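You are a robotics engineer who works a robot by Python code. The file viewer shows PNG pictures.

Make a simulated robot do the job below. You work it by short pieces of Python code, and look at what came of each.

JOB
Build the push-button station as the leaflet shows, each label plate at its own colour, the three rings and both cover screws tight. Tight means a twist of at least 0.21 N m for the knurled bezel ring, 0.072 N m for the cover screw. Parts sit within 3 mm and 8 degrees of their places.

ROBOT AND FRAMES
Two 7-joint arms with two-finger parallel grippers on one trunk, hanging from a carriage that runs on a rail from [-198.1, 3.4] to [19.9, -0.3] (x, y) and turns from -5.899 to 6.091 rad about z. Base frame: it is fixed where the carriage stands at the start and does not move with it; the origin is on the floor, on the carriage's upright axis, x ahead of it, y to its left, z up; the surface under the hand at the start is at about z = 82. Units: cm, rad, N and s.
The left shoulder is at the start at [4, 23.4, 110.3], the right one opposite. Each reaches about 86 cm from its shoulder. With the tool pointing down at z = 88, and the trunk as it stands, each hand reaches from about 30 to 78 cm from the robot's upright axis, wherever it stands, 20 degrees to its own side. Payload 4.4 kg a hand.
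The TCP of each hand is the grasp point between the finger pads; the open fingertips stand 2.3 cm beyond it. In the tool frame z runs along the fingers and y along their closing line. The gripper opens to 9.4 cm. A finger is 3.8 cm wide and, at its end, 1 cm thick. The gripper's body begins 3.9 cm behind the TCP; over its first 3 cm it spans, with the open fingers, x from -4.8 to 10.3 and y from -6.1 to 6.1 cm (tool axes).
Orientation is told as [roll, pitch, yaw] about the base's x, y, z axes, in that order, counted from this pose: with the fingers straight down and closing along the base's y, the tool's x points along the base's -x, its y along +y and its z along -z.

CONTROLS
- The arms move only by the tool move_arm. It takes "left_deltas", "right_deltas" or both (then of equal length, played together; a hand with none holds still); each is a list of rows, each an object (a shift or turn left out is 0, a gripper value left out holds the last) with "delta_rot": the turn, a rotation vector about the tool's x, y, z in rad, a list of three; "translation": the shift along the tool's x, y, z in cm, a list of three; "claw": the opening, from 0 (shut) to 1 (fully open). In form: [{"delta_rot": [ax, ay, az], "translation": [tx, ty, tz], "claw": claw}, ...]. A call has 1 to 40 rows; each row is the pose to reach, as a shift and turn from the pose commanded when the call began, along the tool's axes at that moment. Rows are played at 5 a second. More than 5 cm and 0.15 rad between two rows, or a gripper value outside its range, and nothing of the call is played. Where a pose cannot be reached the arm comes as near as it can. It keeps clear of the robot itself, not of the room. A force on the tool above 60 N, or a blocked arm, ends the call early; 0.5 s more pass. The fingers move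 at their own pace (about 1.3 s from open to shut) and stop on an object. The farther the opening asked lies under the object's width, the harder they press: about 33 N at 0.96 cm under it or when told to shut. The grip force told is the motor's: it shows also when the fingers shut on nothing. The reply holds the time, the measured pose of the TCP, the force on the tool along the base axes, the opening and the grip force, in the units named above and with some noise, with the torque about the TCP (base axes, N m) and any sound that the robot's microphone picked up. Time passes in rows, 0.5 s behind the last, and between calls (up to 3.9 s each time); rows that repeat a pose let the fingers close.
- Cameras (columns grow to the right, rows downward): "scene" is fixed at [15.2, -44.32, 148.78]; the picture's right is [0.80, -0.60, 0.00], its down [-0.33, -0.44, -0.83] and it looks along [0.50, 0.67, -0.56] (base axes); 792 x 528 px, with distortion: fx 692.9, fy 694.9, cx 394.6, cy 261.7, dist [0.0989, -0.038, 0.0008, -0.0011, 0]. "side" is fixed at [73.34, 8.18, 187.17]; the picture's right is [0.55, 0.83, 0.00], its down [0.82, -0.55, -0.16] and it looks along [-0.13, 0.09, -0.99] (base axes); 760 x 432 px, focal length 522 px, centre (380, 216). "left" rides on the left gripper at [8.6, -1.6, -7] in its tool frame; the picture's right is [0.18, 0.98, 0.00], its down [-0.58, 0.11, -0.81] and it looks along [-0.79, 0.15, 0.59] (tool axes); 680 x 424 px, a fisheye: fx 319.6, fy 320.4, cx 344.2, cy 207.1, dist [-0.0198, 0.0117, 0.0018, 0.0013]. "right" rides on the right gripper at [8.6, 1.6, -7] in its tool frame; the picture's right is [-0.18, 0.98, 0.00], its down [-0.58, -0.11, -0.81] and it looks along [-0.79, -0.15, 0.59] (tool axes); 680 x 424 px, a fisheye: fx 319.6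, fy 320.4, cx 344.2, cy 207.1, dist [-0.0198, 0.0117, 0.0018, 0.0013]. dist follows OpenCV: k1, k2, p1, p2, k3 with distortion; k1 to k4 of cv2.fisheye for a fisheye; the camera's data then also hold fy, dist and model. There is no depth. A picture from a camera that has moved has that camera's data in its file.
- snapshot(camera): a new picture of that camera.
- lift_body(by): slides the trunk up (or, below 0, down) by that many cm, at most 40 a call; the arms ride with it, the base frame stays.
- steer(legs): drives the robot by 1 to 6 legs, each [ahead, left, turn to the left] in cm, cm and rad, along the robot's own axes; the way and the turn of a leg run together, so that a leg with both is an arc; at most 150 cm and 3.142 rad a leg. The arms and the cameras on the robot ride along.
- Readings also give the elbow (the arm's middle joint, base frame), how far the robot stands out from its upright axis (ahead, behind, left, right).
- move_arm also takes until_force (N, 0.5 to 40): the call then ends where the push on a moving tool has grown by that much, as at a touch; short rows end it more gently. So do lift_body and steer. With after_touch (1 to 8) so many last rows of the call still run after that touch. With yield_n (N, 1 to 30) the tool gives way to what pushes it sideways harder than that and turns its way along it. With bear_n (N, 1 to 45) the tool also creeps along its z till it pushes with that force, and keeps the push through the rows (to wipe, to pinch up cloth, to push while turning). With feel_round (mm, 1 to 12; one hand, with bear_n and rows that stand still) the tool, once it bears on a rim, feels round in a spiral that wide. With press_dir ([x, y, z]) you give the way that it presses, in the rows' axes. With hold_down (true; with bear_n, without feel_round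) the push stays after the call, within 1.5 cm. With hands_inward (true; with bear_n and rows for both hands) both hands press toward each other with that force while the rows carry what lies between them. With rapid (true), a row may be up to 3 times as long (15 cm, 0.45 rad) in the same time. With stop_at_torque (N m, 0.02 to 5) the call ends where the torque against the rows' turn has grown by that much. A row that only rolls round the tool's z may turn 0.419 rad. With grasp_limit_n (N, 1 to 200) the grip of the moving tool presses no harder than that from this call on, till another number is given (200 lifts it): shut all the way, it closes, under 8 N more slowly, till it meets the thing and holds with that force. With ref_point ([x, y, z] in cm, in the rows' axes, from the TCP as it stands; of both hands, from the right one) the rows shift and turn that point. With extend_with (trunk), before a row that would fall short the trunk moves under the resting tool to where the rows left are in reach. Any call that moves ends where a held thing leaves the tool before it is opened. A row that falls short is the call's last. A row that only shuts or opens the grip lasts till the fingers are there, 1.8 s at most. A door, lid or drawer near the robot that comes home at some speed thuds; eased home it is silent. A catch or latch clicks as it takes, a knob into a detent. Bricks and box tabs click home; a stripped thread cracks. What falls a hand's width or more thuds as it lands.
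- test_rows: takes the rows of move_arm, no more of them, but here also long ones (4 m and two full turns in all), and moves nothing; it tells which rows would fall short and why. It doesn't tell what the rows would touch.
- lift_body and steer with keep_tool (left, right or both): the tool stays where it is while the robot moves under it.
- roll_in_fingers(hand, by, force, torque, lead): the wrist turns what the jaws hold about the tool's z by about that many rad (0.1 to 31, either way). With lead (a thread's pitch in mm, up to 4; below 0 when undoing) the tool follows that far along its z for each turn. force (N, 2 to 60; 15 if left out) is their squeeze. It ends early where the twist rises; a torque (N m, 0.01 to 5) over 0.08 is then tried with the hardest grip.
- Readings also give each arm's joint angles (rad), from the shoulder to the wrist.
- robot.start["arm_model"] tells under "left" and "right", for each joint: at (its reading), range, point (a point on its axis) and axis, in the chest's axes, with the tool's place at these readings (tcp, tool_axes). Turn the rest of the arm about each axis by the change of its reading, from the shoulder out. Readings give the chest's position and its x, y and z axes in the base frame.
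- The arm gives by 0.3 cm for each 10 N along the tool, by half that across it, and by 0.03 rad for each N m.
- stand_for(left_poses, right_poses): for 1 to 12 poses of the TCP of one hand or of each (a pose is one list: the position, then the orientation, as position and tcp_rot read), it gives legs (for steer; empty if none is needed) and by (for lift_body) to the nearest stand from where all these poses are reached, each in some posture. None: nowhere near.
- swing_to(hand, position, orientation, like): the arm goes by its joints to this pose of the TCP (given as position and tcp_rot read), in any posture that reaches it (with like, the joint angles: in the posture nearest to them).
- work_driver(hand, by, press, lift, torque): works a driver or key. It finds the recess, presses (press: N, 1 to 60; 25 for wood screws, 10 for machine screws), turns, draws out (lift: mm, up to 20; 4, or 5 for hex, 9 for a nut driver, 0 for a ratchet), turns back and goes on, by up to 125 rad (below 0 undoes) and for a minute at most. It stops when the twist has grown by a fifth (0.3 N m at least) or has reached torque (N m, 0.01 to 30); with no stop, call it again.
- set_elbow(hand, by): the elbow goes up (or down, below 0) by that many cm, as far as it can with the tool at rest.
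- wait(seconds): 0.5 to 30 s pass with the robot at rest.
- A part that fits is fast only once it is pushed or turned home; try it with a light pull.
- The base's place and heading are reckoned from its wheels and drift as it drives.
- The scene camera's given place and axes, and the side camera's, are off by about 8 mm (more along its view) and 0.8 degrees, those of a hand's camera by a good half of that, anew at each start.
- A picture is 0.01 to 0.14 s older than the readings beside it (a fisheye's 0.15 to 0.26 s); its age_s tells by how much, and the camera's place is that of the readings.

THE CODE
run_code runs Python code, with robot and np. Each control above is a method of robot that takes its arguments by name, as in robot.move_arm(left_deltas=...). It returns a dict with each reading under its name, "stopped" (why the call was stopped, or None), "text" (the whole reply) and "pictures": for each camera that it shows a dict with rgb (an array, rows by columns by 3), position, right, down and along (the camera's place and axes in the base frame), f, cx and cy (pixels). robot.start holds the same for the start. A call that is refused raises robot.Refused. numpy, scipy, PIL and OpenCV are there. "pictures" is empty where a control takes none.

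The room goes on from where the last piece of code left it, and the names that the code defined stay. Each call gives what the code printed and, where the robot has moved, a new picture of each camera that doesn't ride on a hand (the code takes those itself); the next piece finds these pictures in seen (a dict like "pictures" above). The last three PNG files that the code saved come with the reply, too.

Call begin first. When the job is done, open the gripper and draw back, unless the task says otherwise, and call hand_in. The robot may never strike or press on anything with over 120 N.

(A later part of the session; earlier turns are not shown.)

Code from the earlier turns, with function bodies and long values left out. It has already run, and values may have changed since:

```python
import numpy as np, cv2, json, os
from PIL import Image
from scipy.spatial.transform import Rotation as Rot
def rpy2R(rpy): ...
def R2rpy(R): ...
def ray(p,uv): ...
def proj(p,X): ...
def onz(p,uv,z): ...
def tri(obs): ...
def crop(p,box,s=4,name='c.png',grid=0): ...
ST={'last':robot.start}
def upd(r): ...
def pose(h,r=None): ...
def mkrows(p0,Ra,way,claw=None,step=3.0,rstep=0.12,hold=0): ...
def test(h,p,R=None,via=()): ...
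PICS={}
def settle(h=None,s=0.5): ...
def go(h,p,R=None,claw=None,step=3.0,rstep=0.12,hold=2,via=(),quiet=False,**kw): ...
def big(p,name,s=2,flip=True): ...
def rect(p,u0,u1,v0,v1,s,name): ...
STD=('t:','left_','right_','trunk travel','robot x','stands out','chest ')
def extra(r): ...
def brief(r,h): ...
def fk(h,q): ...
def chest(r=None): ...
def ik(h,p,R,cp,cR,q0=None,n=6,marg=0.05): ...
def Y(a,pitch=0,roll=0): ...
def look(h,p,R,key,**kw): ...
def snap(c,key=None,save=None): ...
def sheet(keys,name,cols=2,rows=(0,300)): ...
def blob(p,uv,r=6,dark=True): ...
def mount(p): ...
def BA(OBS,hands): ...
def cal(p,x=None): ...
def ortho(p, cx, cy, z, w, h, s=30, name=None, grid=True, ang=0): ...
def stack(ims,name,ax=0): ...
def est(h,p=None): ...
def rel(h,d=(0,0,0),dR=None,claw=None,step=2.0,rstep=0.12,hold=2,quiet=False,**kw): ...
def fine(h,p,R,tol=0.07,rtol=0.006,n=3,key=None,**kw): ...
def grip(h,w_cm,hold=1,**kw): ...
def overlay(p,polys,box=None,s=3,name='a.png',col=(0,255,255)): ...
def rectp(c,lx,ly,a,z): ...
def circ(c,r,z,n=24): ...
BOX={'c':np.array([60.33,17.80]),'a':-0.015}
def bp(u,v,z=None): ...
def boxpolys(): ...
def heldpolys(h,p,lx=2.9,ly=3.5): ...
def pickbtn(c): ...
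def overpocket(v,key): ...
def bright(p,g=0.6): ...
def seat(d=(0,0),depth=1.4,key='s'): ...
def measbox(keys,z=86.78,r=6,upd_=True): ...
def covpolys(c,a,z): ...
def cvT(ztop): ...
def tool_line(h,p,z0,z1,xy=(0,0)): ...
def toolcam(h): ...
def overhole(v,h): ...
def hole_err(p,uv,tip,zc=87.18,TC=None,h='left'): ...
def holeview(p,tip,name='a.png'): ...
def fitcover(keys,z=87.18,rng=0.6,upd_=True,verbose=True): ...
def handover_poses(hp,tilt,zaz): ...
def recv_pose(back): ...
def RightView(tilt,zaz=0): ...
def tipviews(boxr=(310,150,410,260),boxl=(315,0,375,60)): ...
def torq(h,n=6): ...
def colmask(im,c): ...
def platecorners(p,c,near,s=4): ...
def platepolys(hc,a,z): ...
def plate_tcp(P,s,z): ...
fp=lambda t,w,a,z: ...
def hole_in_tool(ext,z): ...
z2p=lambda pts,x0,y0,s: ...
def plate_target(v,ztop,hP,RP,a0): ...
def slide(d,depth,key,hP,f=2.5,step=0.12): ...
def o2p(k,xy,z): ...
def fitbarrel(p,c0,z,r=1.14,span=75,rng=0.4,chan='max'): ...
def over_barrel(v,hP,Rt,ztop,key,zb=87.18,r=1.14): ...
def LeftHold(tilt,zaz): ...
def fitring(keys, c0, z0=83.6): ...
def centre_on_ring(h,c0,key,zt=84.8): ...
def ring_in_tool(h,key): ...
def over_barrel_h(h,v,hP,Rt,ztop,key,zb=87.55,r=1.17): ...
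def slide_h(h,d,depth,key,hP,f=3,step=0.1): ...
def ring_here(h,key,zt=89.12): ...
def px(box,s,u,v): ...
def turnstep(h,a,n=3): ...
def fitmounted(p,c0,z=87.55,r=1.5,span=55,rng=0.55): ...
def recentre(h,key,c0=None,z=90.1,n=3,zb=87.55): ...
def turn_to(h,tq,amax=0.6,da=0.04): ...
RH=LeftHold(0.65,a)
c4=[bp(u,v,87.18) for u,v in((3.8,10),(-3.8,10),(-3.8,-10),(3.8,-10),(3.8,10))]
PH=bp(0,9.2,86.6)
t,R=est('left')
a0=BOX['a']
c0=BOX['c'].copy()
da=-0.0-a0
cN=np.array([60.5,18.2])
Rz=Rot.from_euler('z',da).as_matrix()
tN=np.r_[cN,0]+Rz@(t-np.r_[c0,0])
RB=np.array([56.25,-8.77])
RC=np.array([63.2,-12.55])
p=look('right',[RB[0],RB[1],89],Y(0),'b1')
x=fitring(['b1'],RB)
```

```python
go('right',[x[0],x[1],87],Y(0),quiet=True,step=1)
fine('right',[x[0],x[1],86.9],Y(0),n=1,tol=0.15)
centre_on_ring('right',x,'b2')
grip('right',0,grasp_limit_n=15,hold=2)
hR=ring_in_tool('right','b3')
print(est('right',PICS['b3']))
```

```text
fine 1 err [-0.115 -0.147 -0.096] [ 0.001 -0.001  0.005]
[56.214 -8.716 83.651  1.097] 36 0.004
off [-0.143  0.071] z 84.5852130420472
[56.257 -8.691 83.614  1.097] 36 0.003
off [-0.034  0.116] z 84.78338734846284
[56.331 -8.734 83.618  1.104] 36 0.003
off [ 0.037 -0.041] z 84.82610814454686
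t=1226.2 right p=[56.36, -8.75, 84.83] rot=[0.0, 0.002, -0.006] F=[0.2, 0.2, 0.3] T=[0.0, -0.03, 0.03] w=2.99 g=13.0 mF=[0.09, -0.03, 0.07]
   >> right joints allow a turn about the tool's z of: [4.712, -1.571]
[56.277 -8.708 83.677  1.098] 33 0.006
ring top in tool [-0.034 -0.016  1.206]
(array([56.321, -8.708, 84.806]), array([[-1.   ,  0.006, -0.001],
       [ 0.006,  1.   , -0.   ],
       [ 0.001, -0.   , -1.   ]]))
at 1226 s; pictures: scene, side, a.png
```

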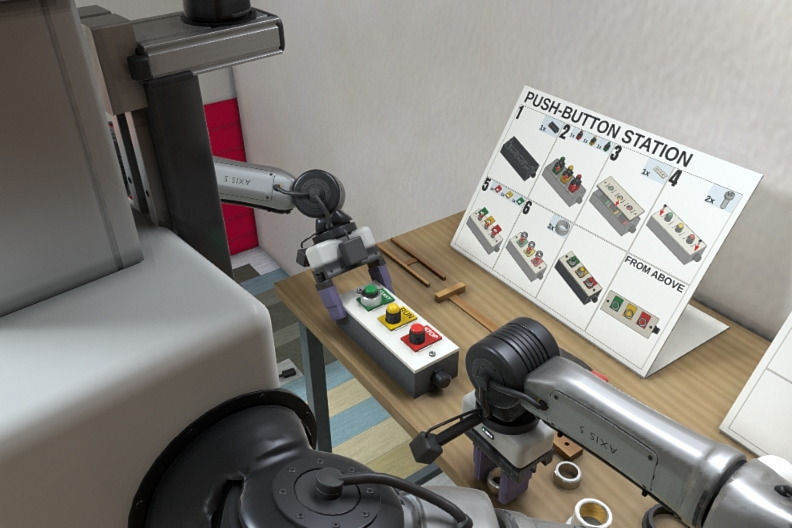

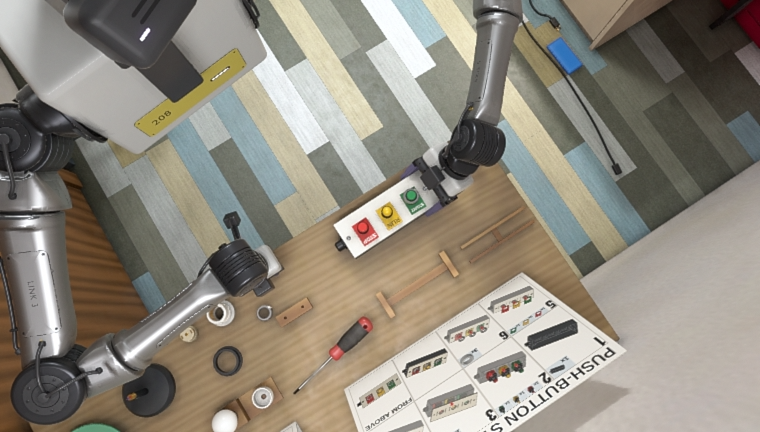

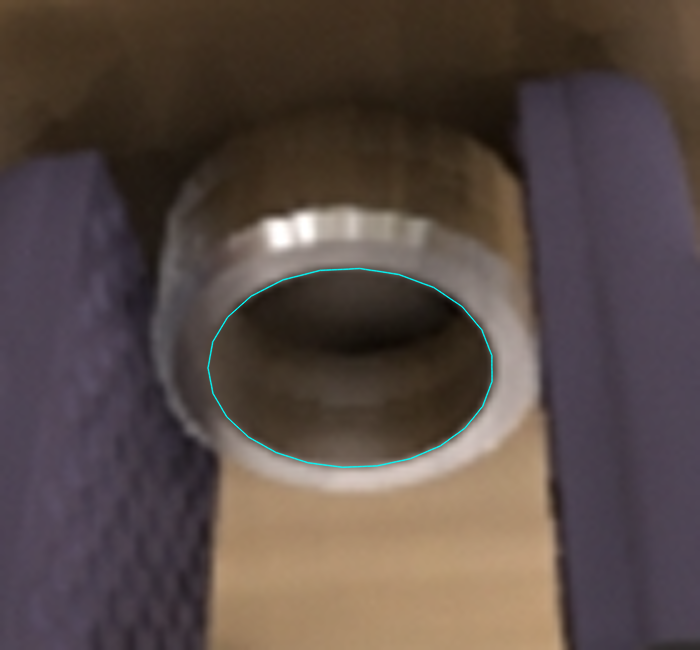

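```python
rel('right',(0,0,11),step=2,quiet=True)
go('right',[60,10,96.5],Y(0),quiet=True)
d,H=over_barrel_h('right',0,hR,Y(0),92.2,'b4')
Image.fromarray(PICS['b4']['rgb']).save('b.png')
```

```text
fine 1 err [-0.093 -0.047 -0.085] [ 0.004 -0.003 -0.001]
barrel [60.528 18.252  1.163] 31 0.003
part [60.496 18.198 92.285] correction [0.032 0.054]
barrel [60.518 18.199  1.151] 31 0.003
part [60.577 18.122 92.017] correction [-0.059  0.077]
barrel [60.453 18.205  1.16 ] 31 0.003
part [60.427 18.281 91.901] correction [ 0.026 -0.076]
barrel [60.515 18.247  1.158] 31 0.005
part [60.53  18.169 91.649] correction [-0.015  0.078]
at 1238 s; pictures: scene, side, a.png, b.png
```

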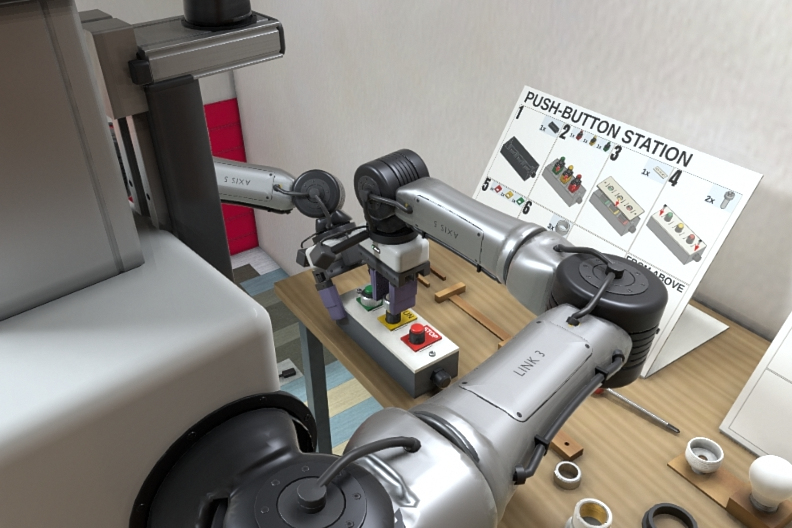

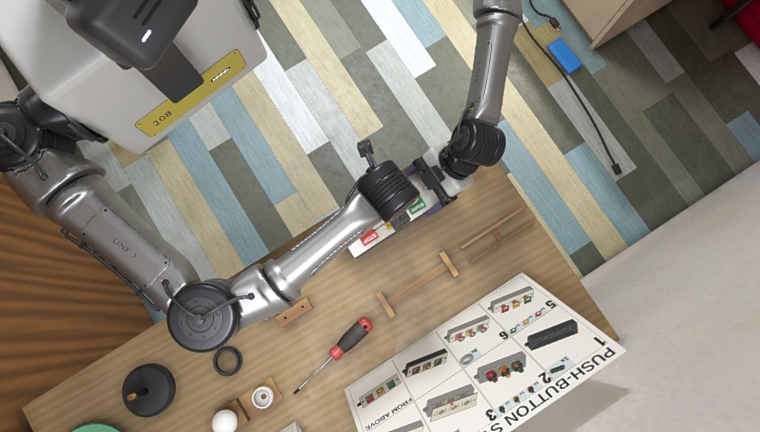

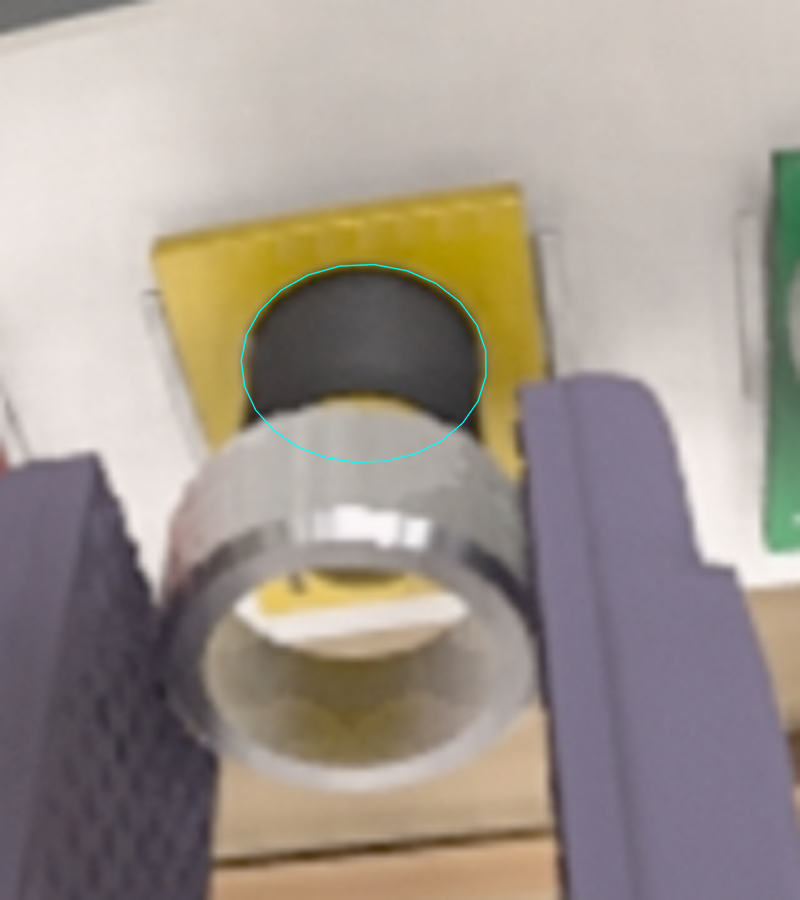

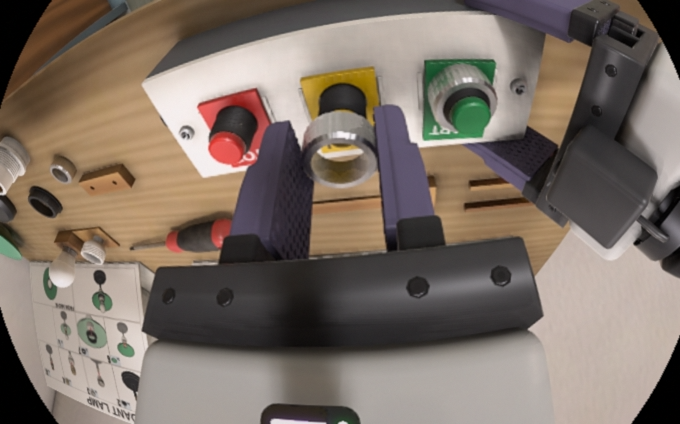

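```python
p=slide_h('right',d*0.55,2.3,'b5',hR)
```

```text
t=1242.8 right p=[60.49, 18.22, 90.78] rot=[-0.004, 0.003, 0.001] F=[0.1, -0.3, 0.8] T=[-0.02, -0.01, -0.01] w=3.03 g=12.4
   >> right joints allow a turn about the tool's z of: [4.538, -1.396] | stopped in row 24 (right hand): the force on the tool changed by as much as was asked; the commanded pose now lies on the row's line, as far along as the tool got
ring top at [60.535 18.203 89.63 ] bottom 88.05997256065565
at 1243 s; pictures: scene, side, a.png
```

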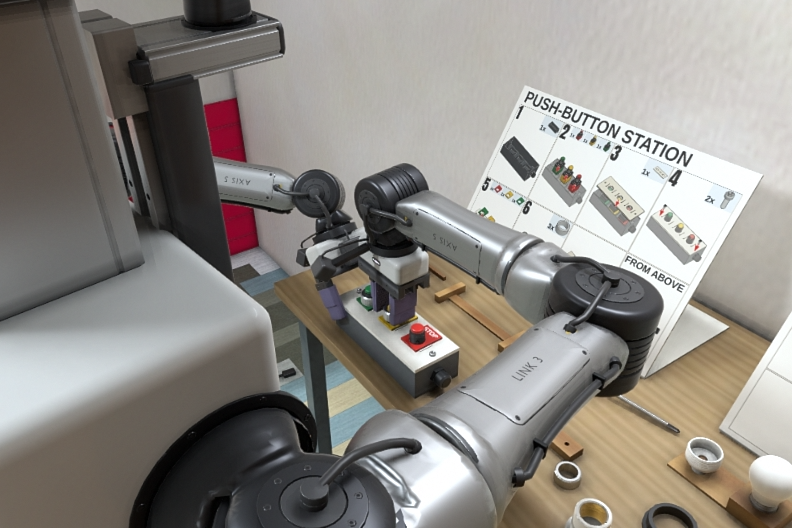

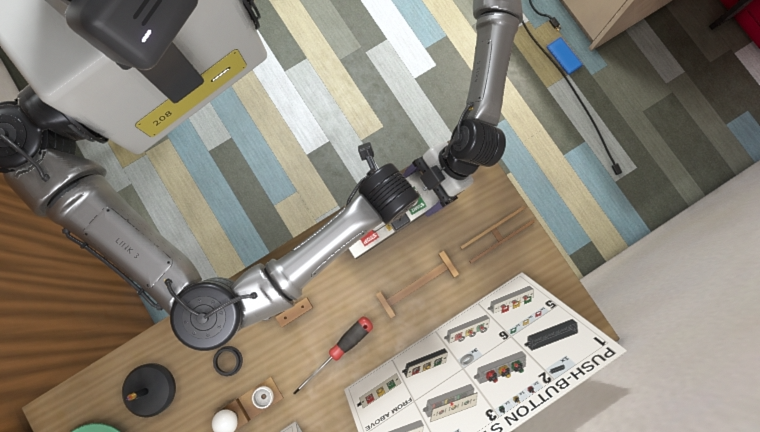

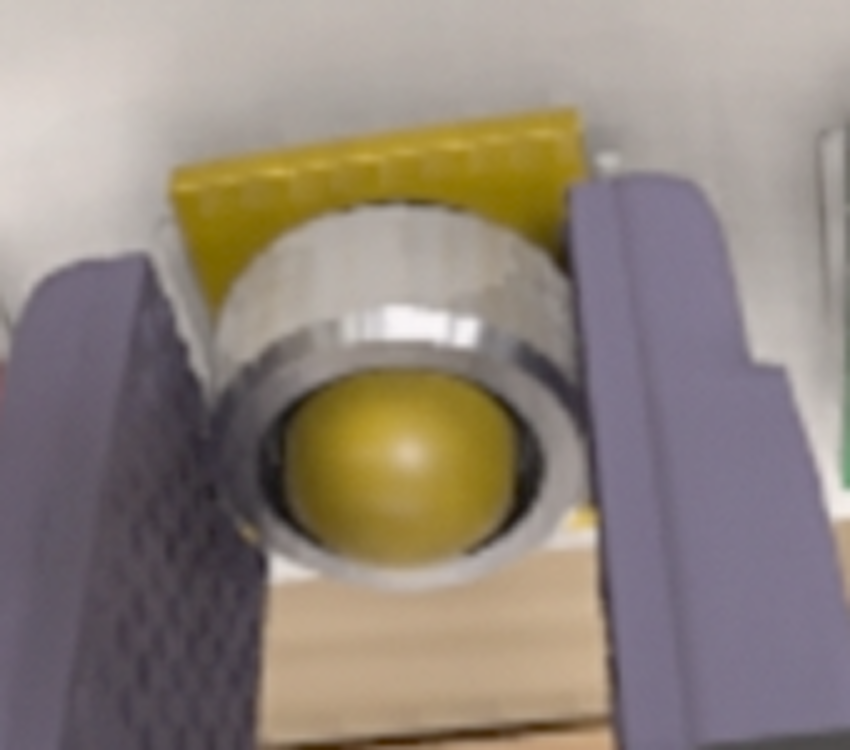

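```python
YH,YL=1.1,-0.25
def cw(h,a,da=0.14,dz=0.0,**kw):
    n=int(np.ceil(abs(a)/da)); rows=[{'delta_rot':[0,0,a*(i+1)/n],'translation':[0,0,dz*(i+1)/n]} for i in range(n)]
    rows+=[rows[-1]]
    y0=ST['last'][h+'_tcp_rot'][2]; r=upd(robot.move_arm(**{h+'_deltas':rows},**kw))
    return r,y0-r[h+'_tcp_rot'][2]
def line(h,tag=''):
    r=ST['last']; o='right' if h=='left' else 'left'
    ex=[l for l in r['text'].split('\n') if not l.startswith(STD) and 'joints allow' not in l]
    print(tag,'t',r['t'],'p',r[h+'_position'],'yaw',r[h+'_tcp_rot'][2],'F',r[h+'_wrist_force'],'T',r[h+'_ft_torque'],'w',r[h+'_gripper_width'],'|oF',r[o+'_wrist_force'],ex)
def qgrip(h,w,hold=0,**kw):
    return upd(robot.move_arm(**{h+'_deltas':[{'claw':w/9.4}]*(1+hold)},**kw))
TOT={'y':0.0,'r':0.0}
CY=np.array([60.51,18.23])
r,a=cw('right',-YH); line('right','ccw')
r,a=cw('right',YH-YL,bear_n=3); line('right','cw'); TOT['y']+=a
p=snap('right','b6'); overlay(bright(p,0.7),[],(260,70,430,220),5)
print(est('right',p)[0])
```

```text
ccw t 1245.0 p [60.47, 18.26, 90.76] yaw 1.102 F [-0.4, 0.0, 2.1] T [-0.02, 0.0, -0.2] w 3.0 |oF [1.0, 0.1, 0.9] []
cw t 1247.6 p [60.45, 18.29, 90.76] yaw -0.248 F [-1.2, 0.1, 3.7] T [0.01, 0.02, 0.01] w 2.95 |oF [-0.7, -1.5, -0.1] []
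[60.457 18.254 90.829]
at 1248 s; pictures: scene, side, a.png
```

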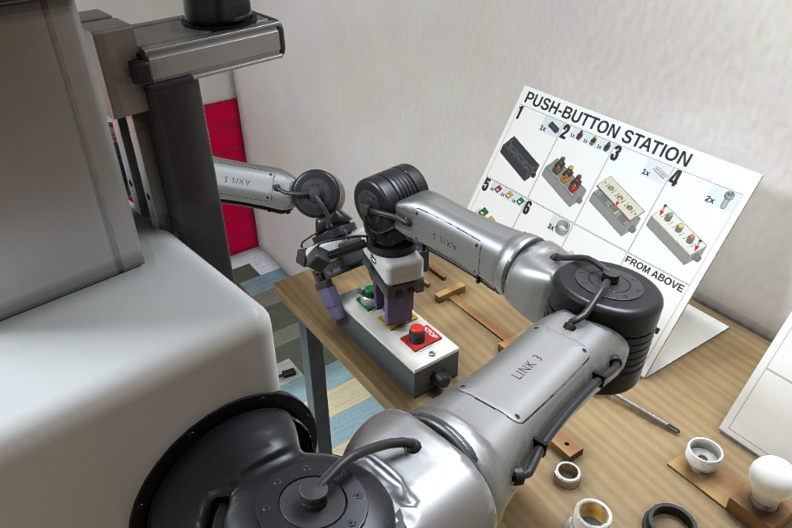

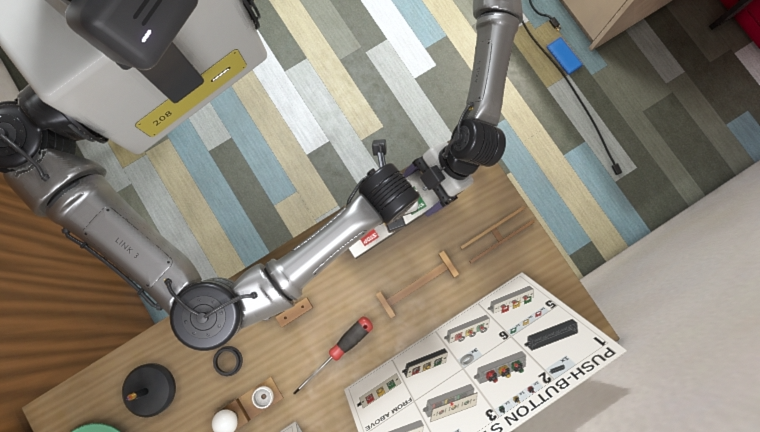

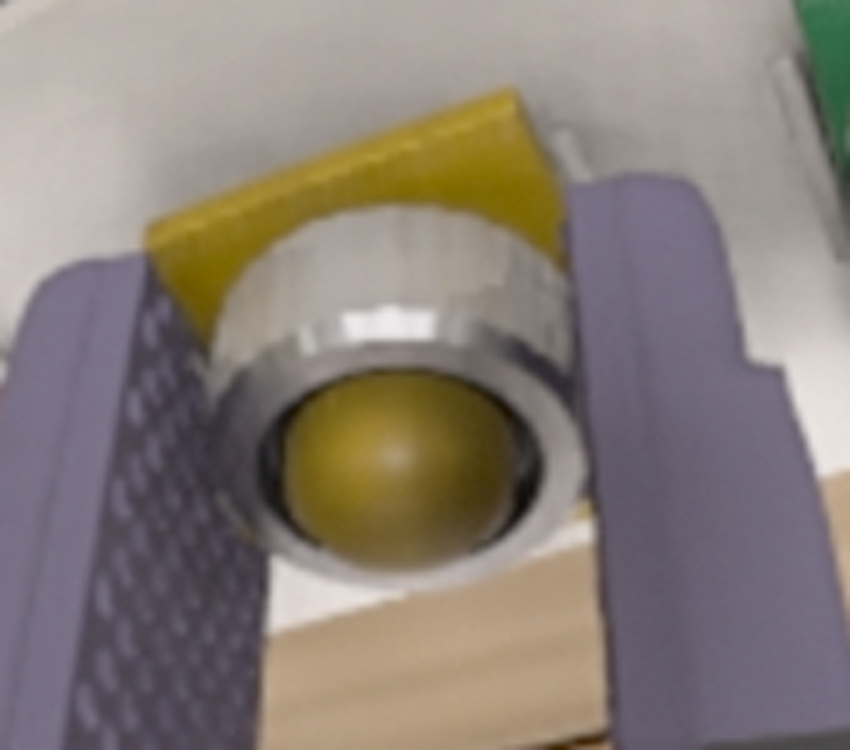

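```python
def ringtop(h,key,C):
    # height of the mounted ring from its near lower edge, the axis C being known
    p=snap(h,key); q=cal(p); c=fitmounted(p,C,87.75,rng=0.7)
    O=q['position']; v=c-O[:2]; u=v/np.linalg.norm(v); near=c-1.5*u; want=C-1.5*u
    k=((want-O[:2])@u)/((near-O[:2])@u); zb=O[2]+k*(87.75-O[2]); side=np.cross(u,c-C)
    print('ring bottom z %.2f side %.2f'%(zb,side)); return zb
def stroke(h,C,z,name,tq=0.13,lim=15,yh=None,yl=None):
    yh=YH if yh is None else yh; yl=YL if yl is None else yl
    qgrip(h,3.75)
    go(h,[C[0],C[1],z],Y(yh),rstep=0.145,hold=2,quiet=True)
    t,R=est(h); e=np.r_[C,z]-t
    if np.linalg.norm(e[:2])>0.13: rel(h,e*0.8,hold=2,quiet=True)
    qgrip(h,0,hold=1,grasp_limit_n=lim)
    r,a=cw(h,yh-yl,dz=0.03,stop_at_torque=tq); TOT[name]+=a; line(h,'%.2f/%.1f e=%s'%(a,TOT[name],e.round(2)))
    return r,a
for i in range(5):
    r,a=stroke('right',CY,90.6,'y')
    if r['stopped']: break
qgrip('right',3.75); ringtop('right','b7',CY)
overlay(bright(PICS['b7'],0.7),[circ(CY,1.5,87.55)],(260,70,430,220),5);
```

```text
1.35/2.7 e=[ 0.03 -0.14 -0.06] t 1255.8 p [60.58, 18.12, 90.55] yaw -0.247 F [-1.2, 0.9, 0.6] T [-0.03, 0.0, 0.03] w 2.99 |oF [0.9, -0.8, -0.1] []
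1.35/4.1 e=[-0.12 -0.05 -0.09] t 1264.2 p [60.34, 18.26, 90.39] yaw -0.25 F [1.6, -1.8, 0.9] T [-0.17, -0.02, 0.01] w 3.01 |oF [-2.0, 3.1, 1.6] []
1.35/5.4 e=[-0.    0.09 -0.06] t 1271.6 p [60.41, 18.05, 90.58] yaw -0.25 F [-1.4, 2.9, -0.1] T [0.0, 0.03, 0.02] w 2.98 |oF [0.8, -3.5, 0.8] []
1.35/6.8 e=[0.03 0.04 0.2 ] t 1279.0 p [60.5, 18.34, 90.45] yaw -0.244 F [-0.6, -1.7, -0.3] T [-0.03, -0.04, 0.01] w 3.04 |oF [0.3, 2.4, -0.1] []
1.35/8.1 e=[-0.02  0.09  0.18] t 1286.6 p [60.42, 18.14, 90.4] yaw -0.252 F [-1.0, 2.2, 0.7] T [0.0, 0.0, 0.01] w 2.94 |oF [0.6, -1.6, 0.7] []
mounted ring [60.659 18.143] 31 0.011
ring bottom z 87.99 side -0.01
at 1288 s; pictures: scene, side, a.png
```

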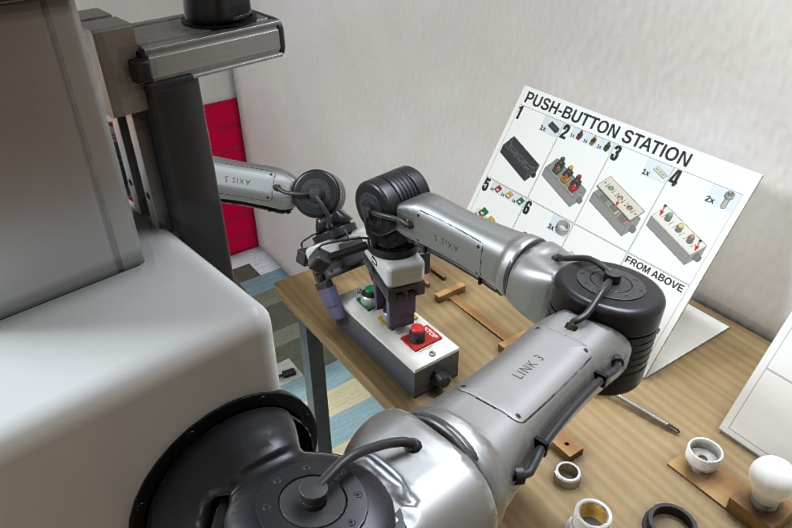

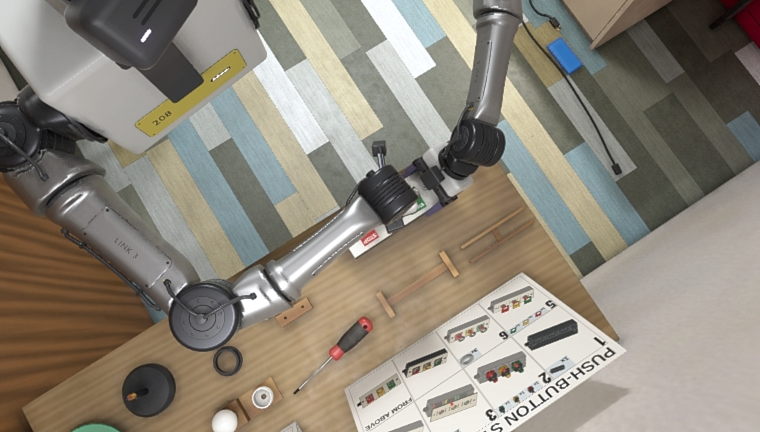

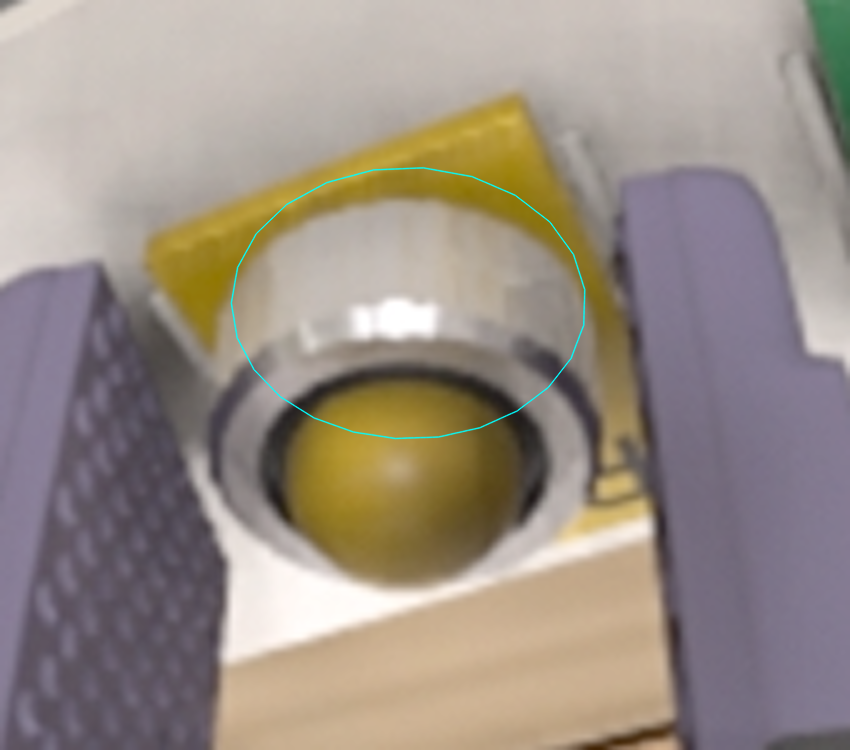

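```python
for i in range(14):
    r,a=stroke('right',CY,90.45 if i<4 else 90.3,'y')
    if r['stopped']: break
qgrip('right',3.75); ringtop('right','b8',CY)
overlay(bright(PICS['b8'],0.7),[circ(CY,1.5,87.55)],(260,70,430,220),5);
```

```text
1.35/9.4 e=[-0.06 -0.11  0.13] t 1294.8 p [60.59, 18.31, 90.3] yaw -0.251 F [0.8, -0.9, 0.6] T [-0.07, -0.03, 0.03] w 3.04 |oF [0.0, 0.2, 0.5] []
1.36/10.8 e=[-0.02  0.11  0.01] t 1302.6 p [60.61, 18.2, 90.41] yaw -0.252 F [-1.3, 1.1, 0.4] T [-0.08, 0.0, 0.02] w 2.95 |oF [0.8, -0.3, 1.4] []
1.35/12.2 e=[ 0.1  -0.16 -0.06] t 1310.8 p [60.49, 18.08, 90.37] yaw -0.252 F [0.4, 0.6, 0.2] T [-0.09, 0.01, 0.03] w 3.01 |oF [-0.6, -1.0, 1.0] []
1.35/13.5 e=[-0.1  -0.2  -0.11] t 1320.9 p [60.48, 18.35, 90.36] yaw -0.251 F [-0.6, 0.1, 0.1] T [-0.03, -0.03, -0.01] w 2.95 |oF [0.3, 1.5, 0.0] []
1.35/14.9 e=[0.07 0.15 0.01] t 1330.4 p [60.59, 18.22, 90.19] yaw -0.25 F [-4.2, 0.6, -0.5] T [-0.09, 0.08, 0.03] w 3.0 |oF [3.2, -1.1, -0.3] []
1.35/16.2 e=[0.2  0.03 0.08] t 1338.6 p [60.32, 18.26, 90.26] yaw -0.246 F [-1.4, 1.3, 3.1] T [0.02, 0.0, 0.05] w 3.0 |oF [-0.2, -1.8, -0.1] []
1.35/17.6 e=[-0.22 -0.06 -0.16] t 1346.8 p [60.35, 18.25, 90.3] yaw -0.25 F [-0.6, 4.4, 1.6] T [0.02, -0.01, 0.03] w 2.94 |oF [-0.9, -2.4, 1.0] []
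1.36/18.9 e=[ 0.1   0.08 -0.02] t 1354.4 p [60.53, 18.37, 90.22] yaw -0.25 F [-3.0, 0.3, 1.1] T [-0.13, 0.09, 0.04] w 3.02 |oF [2.0, -2.0, 0.5] []
1.35/20.3 e=[-0.04 -0.02 -0.09] t 1361.7 p [60.39, 18.3, 90.39] yaw -0.25 F [0.8, 0.1, 0.1] T [-0.03, 0.0, 0.01] w 2.92 |oF [-1.1, 0.5, -0.3] []
1.34/21.6 e=[-0.07  0.17  0.04] t 1370.5 p [60.51, 18.33, 90.2] yaw -0.251 F [-0.1, -1.7, 1.7] T [-0.14, 0.09, 0.04] w 3.02 |oF [-0.3, 1.5, 0.6] []
1.35/23.0 e=[-0.13  0.02 -0.14] t 1378.2 p [60.52, 18.3, 90.23] yaw -0.255 F [-1.2, 0.5, 0.3] T [-0.01, 0.05, 0.06] w 2.95 |oF [2.3, -1.6, 0.1] []
1.25/24.2 e=[0.21 0.17 0.17] t 1388.3 p [60.62, 18.19, 90.39] yaw -0.153 F [-1.2, 0.6, 2.0] T [0.03, 0.02, -0.07] w 3.03 |oF [0.1, 0.6, 0.1] ['stopped in row 10 (right hand): the torque grew by the amount asked; the commanded pose is now the measured one']
mounted ring [60.419 18.243] 31 0.019
ring bottom z 87.62 side -0.02
at 1389 s; pictures: scene, side, a.png
```

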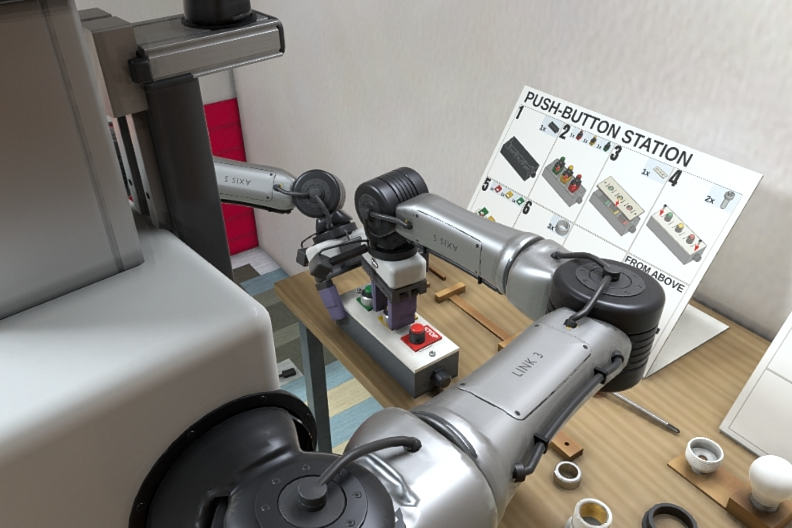

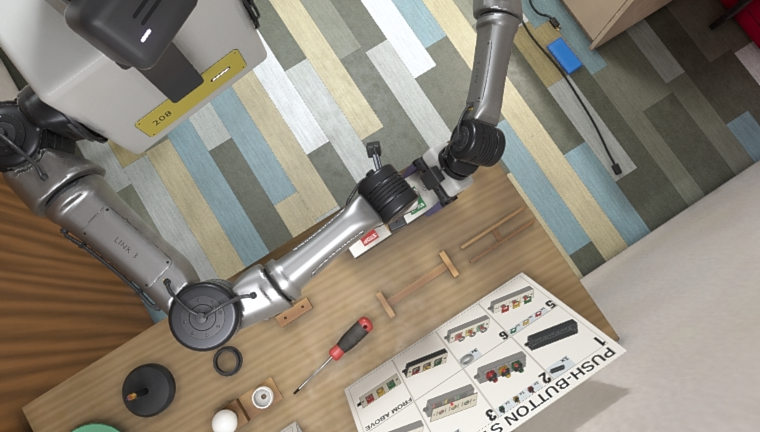

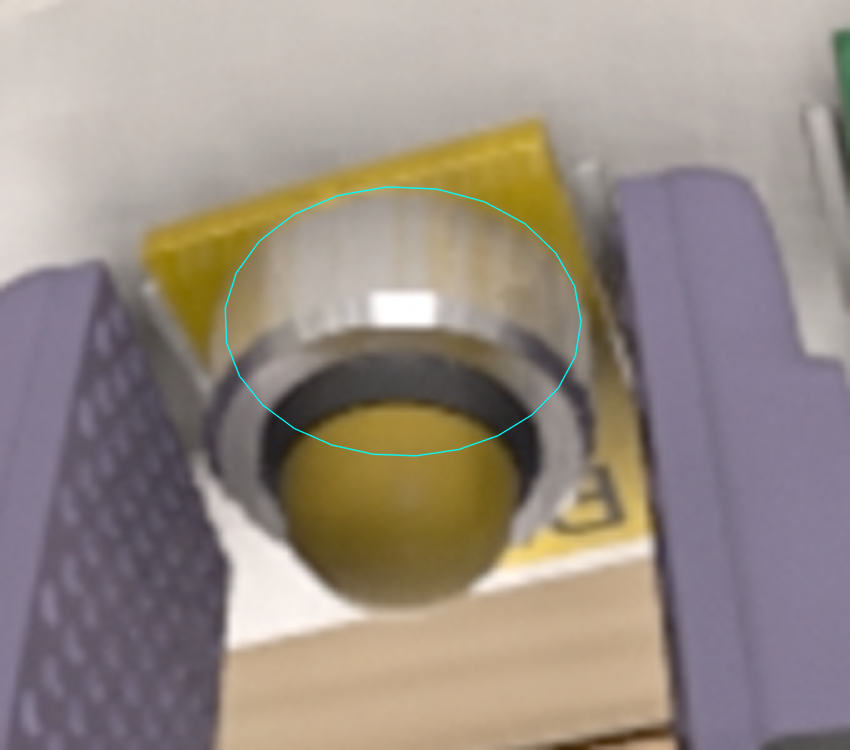

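```python
def tighten(h,C,z,levels=(0.18,0.24,0.29,0.33),yh=1.1,yl=-0.25):
    qgrip(h,3.75)
    go(h,[C[0],C[1],z],Y(yh),rstep=0.145,hold=2,quiet=True)
    fine(h,[C[0],C[1],z],Y(yh),n=2,tol=0.1,rtol=0.01)
    qgrip(h,0,hold=2,grasp_limit_n=200); line(h,'grip')
    for L in levels:
        room=ST['last'][h+'_tcp_rot'][2]-yl
        T0,_=torq(h,3)
        r,a=cw(h,min(room,0.96),da=0.025,stop_at_torque=round(float(L-T0[2]),3))
        line(h,'level %.2f from %.2f turned %.3f'%(L,T0[2],a))
        if not r['stopped']: break
tighten('right',CY,90.2)
p=snap('right','b9'); overlay(bright(p,0.7),[circ(CY,1.5,87.55)],(260,70,430,220),5);
```

```text
fine 1 err [0.035 0.01  0.073] [-0.     0.001  0.006]
grip t 1393.9 p [60.52, 18.24, 90.1] yaw 1.095 F [-0.4, 0.2, 0.0] T [0.01, 0.04, 0.01] w 2.91 |oF [0.6, 0.2, -0.1] []
level 0.18 from 0.00 turned 0.368 t 1400.7 p [60.35, 18.18, 90.04] yaw 0.727 F [-0.3, 0.3, 0.1] T [0.02, 0.02, -0.1] w 2.91 |oF [0.0, -0.4, 0.5] ['stopped in row 17 (right hand): the torque grew by the amount asked; the commanded pose is now the measured one']
level 0.24 from -0.08 turned 0.828 t 1410.5 p [60.31, 18.23, 90.04] yaw -0.097 F [0.7, 1.4, 0.3] T [0.0, 0.03, -0.14] w 2.9 |oF [-0.7, -0.3, 0.0] ['stopped in row 36 (right hand): the torque grew by the amount asked; the commanded pose is now the measured one']
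level 0.29 from -0.08 turned 0.141 t 1414.9 p [60.33, 18.23, 90.16] yaw -0.23 F [-0.4, -1.3, 0.0] T [-0.01, 0.02, 0.35] w 2.9 |oF [1.1, -0.4, 0.0] []
at 1415 s; pictures: scene, side, a.png
```

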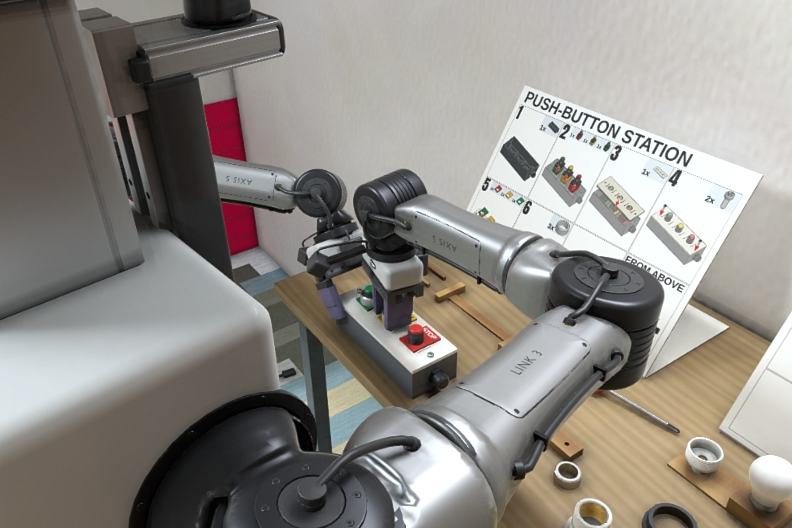

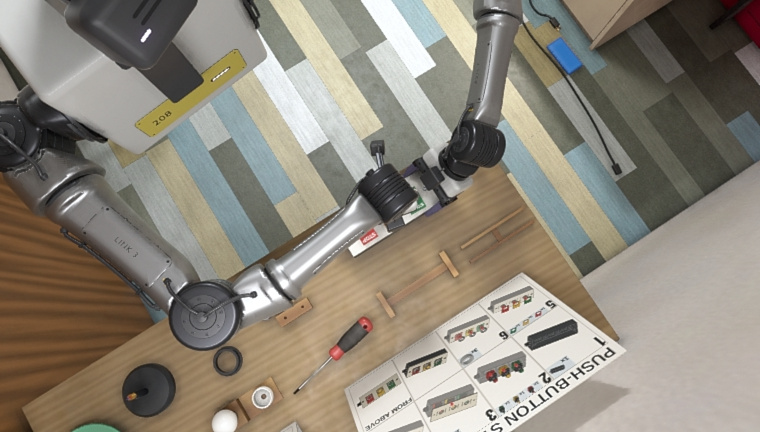

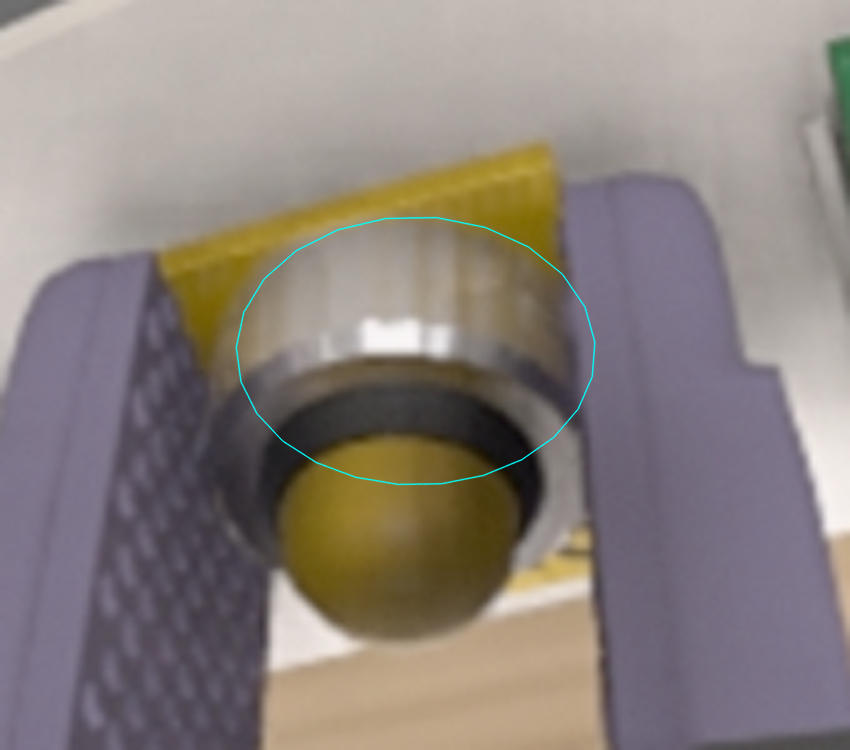

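```python
for i in range(5):
    r=settle(); print(r['t'],r['right_ft_torque'],r['left_ft_torque'])
qgrip('right',3.9); line('right')
rel('right',(0,0,7),step=1.2,quiet=True)
p=look('right',[59,12,100],Y(0,0.12),'h4',claw=1.0)
fitcover(['h4']); print(BOX)
ortho(p,*BOX['c'],87.55,22,10,50,'a.png',ang=BOX['a']);
```

```text
1415.4 [-0.02, -0.01, 0.22] [0.03, -0.03, -0.16]
1415.9 [0.03, 0.01, 0.15] [0.07, -0.01, -0.18]
1416.4 [-0.02, -0.02, 0.13] [0.11, 0.02, -0.12]
1417.0 [0.03, -0.02, 0.1] [0.08, -0.02, -0.14]
1417.5 [0.0, 0.0, 0.13] [0.09, 0.03, -0.14]
 t 1418.3 p [60.34, 18.23, 90.16] yaw -0.244 F [-0.2, -0.9, -0.7] T [0.03, -0.03, 0.01] w 3.92 |oF [-0.5, -0.5, 1.2] []
h4 [60.464 18.264 -0.015  0.074  0.056] 86 0.007
{'c': array([60.464, 18.264]), 'a': np.float64(-0.015430238235476271)}
at 1422 s; pictures: scene, side, a.png
```

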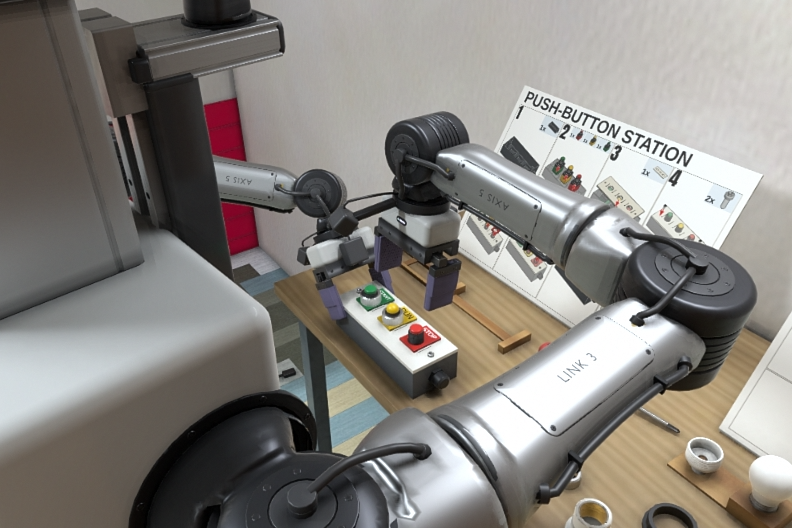

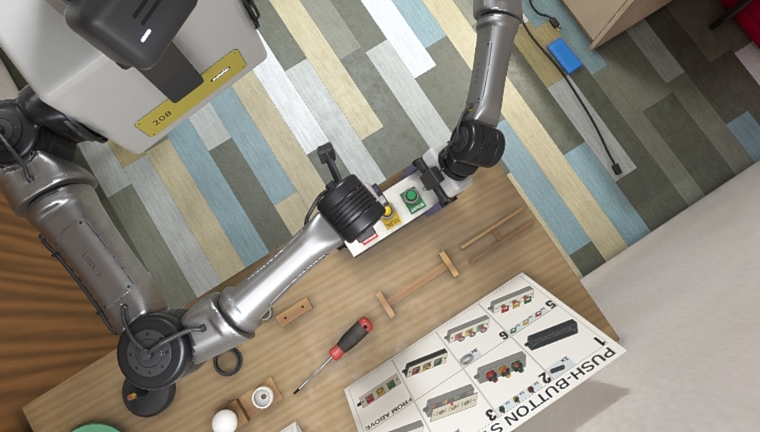

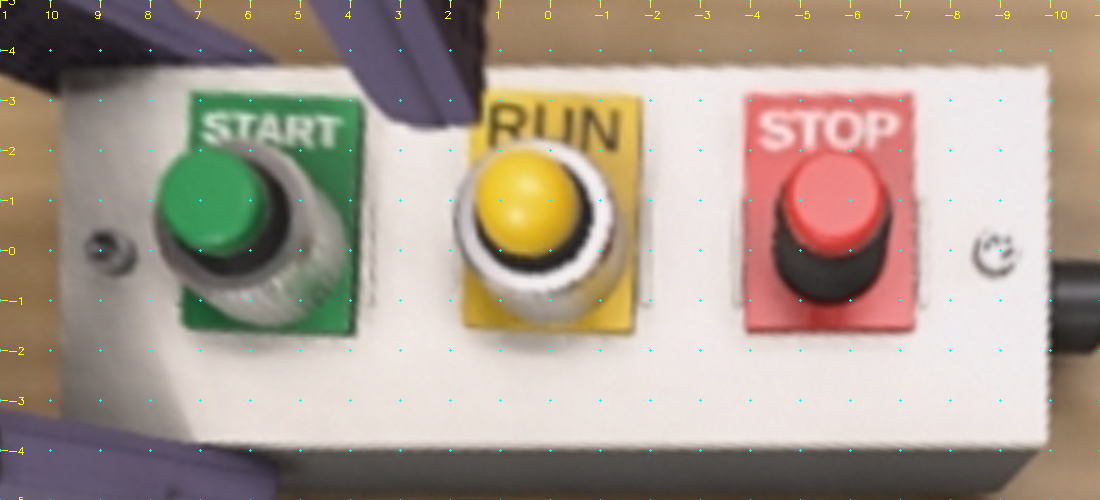

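```python
go('right',[RC[0],RC[1],99],Y(0.35),claw=0.45,quiet=True)
p=look('right',[RC[0],RC[1],92],Y(0.35),'c1')
x=fitring(['c1'],RC)
Image.fromarray(p['rgb']).save('b.png')
ortho(p,62,-13,83.4,22,16,45,'a.png');
```

```text
[ 63.085 -12.589  83.613   1.095] 36 0.005
at 1427 s; pictures: scene, side, b.png, a.png
```

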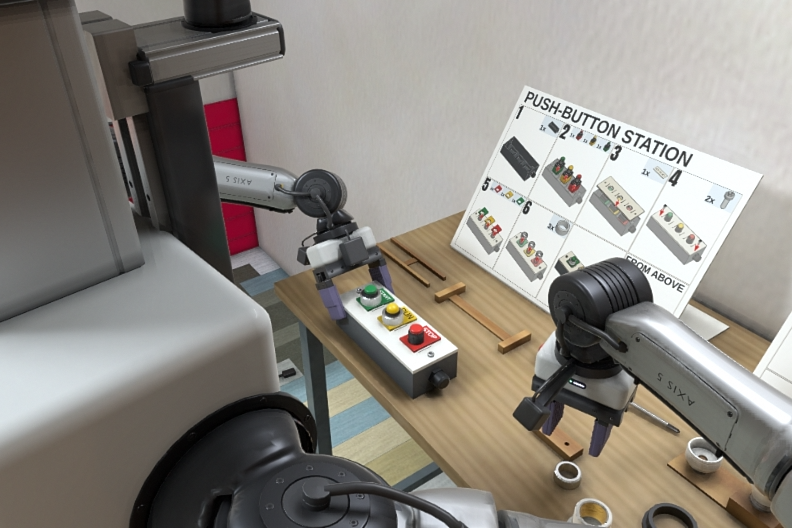

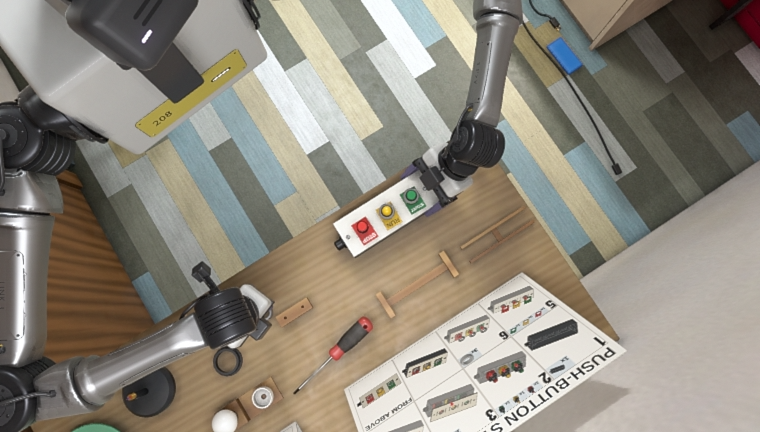

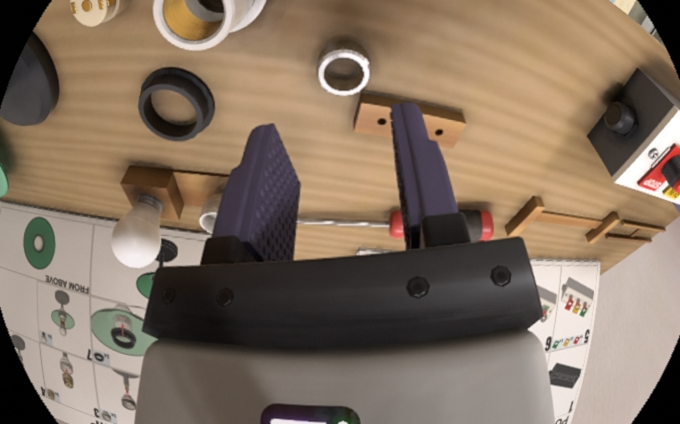

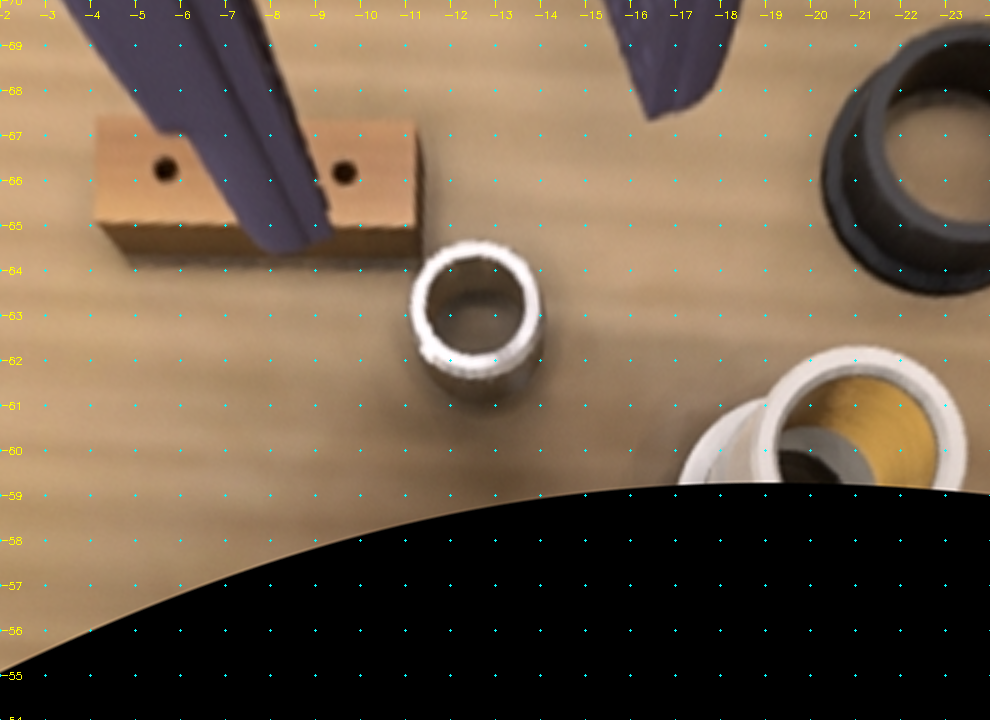

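```python
go('right',[x[0],x[1],87],Y(0.35),quiet=True,step=1,until_force=3)
fine('right',[x[0],x[1],86.9],Y(0.35),n=1,tol=0.15)
centre_on_ring('right',x,'c2')
grip('right',0,grasp_limit_n=15,hold=2)
hR=ring_in_tool('right','c3')
Image.fromarray(PICS['c3']['rgb']).save('b.png')
```

```text
fine 1 err [ 0.08   0.055 -0.026] [ 0.002 -0.002 -0.004]
[ 63.147 -12.607  83.618   1.109] 36 0.003
off [0.037 0.048] z 84.8578132156068
[ 63.122 -12.599  83.625   1.1  ] 36 0.009
off [0.015 0.025] z 84.69695197837488
t=1434.9 right p=[63.05, -12.66, 84.74] rot=[0.001, 0.0, 0.348] F=[1.6, -0.1, -0.4] T=[-0.03, 0.03, 0.01] w=2.98 g=15.0 mF=[0.12, 0.11, 0.02]
   >> right joints allow a turn about the tool's z of: [5.236, -0.873]
[ 63.22  -12.631  83.63    1.115] 34 0.007
ring top in tool [-0.132 -0.043  1.196]
at 1436 s; pictures: scene, side, a.png, b.png
```

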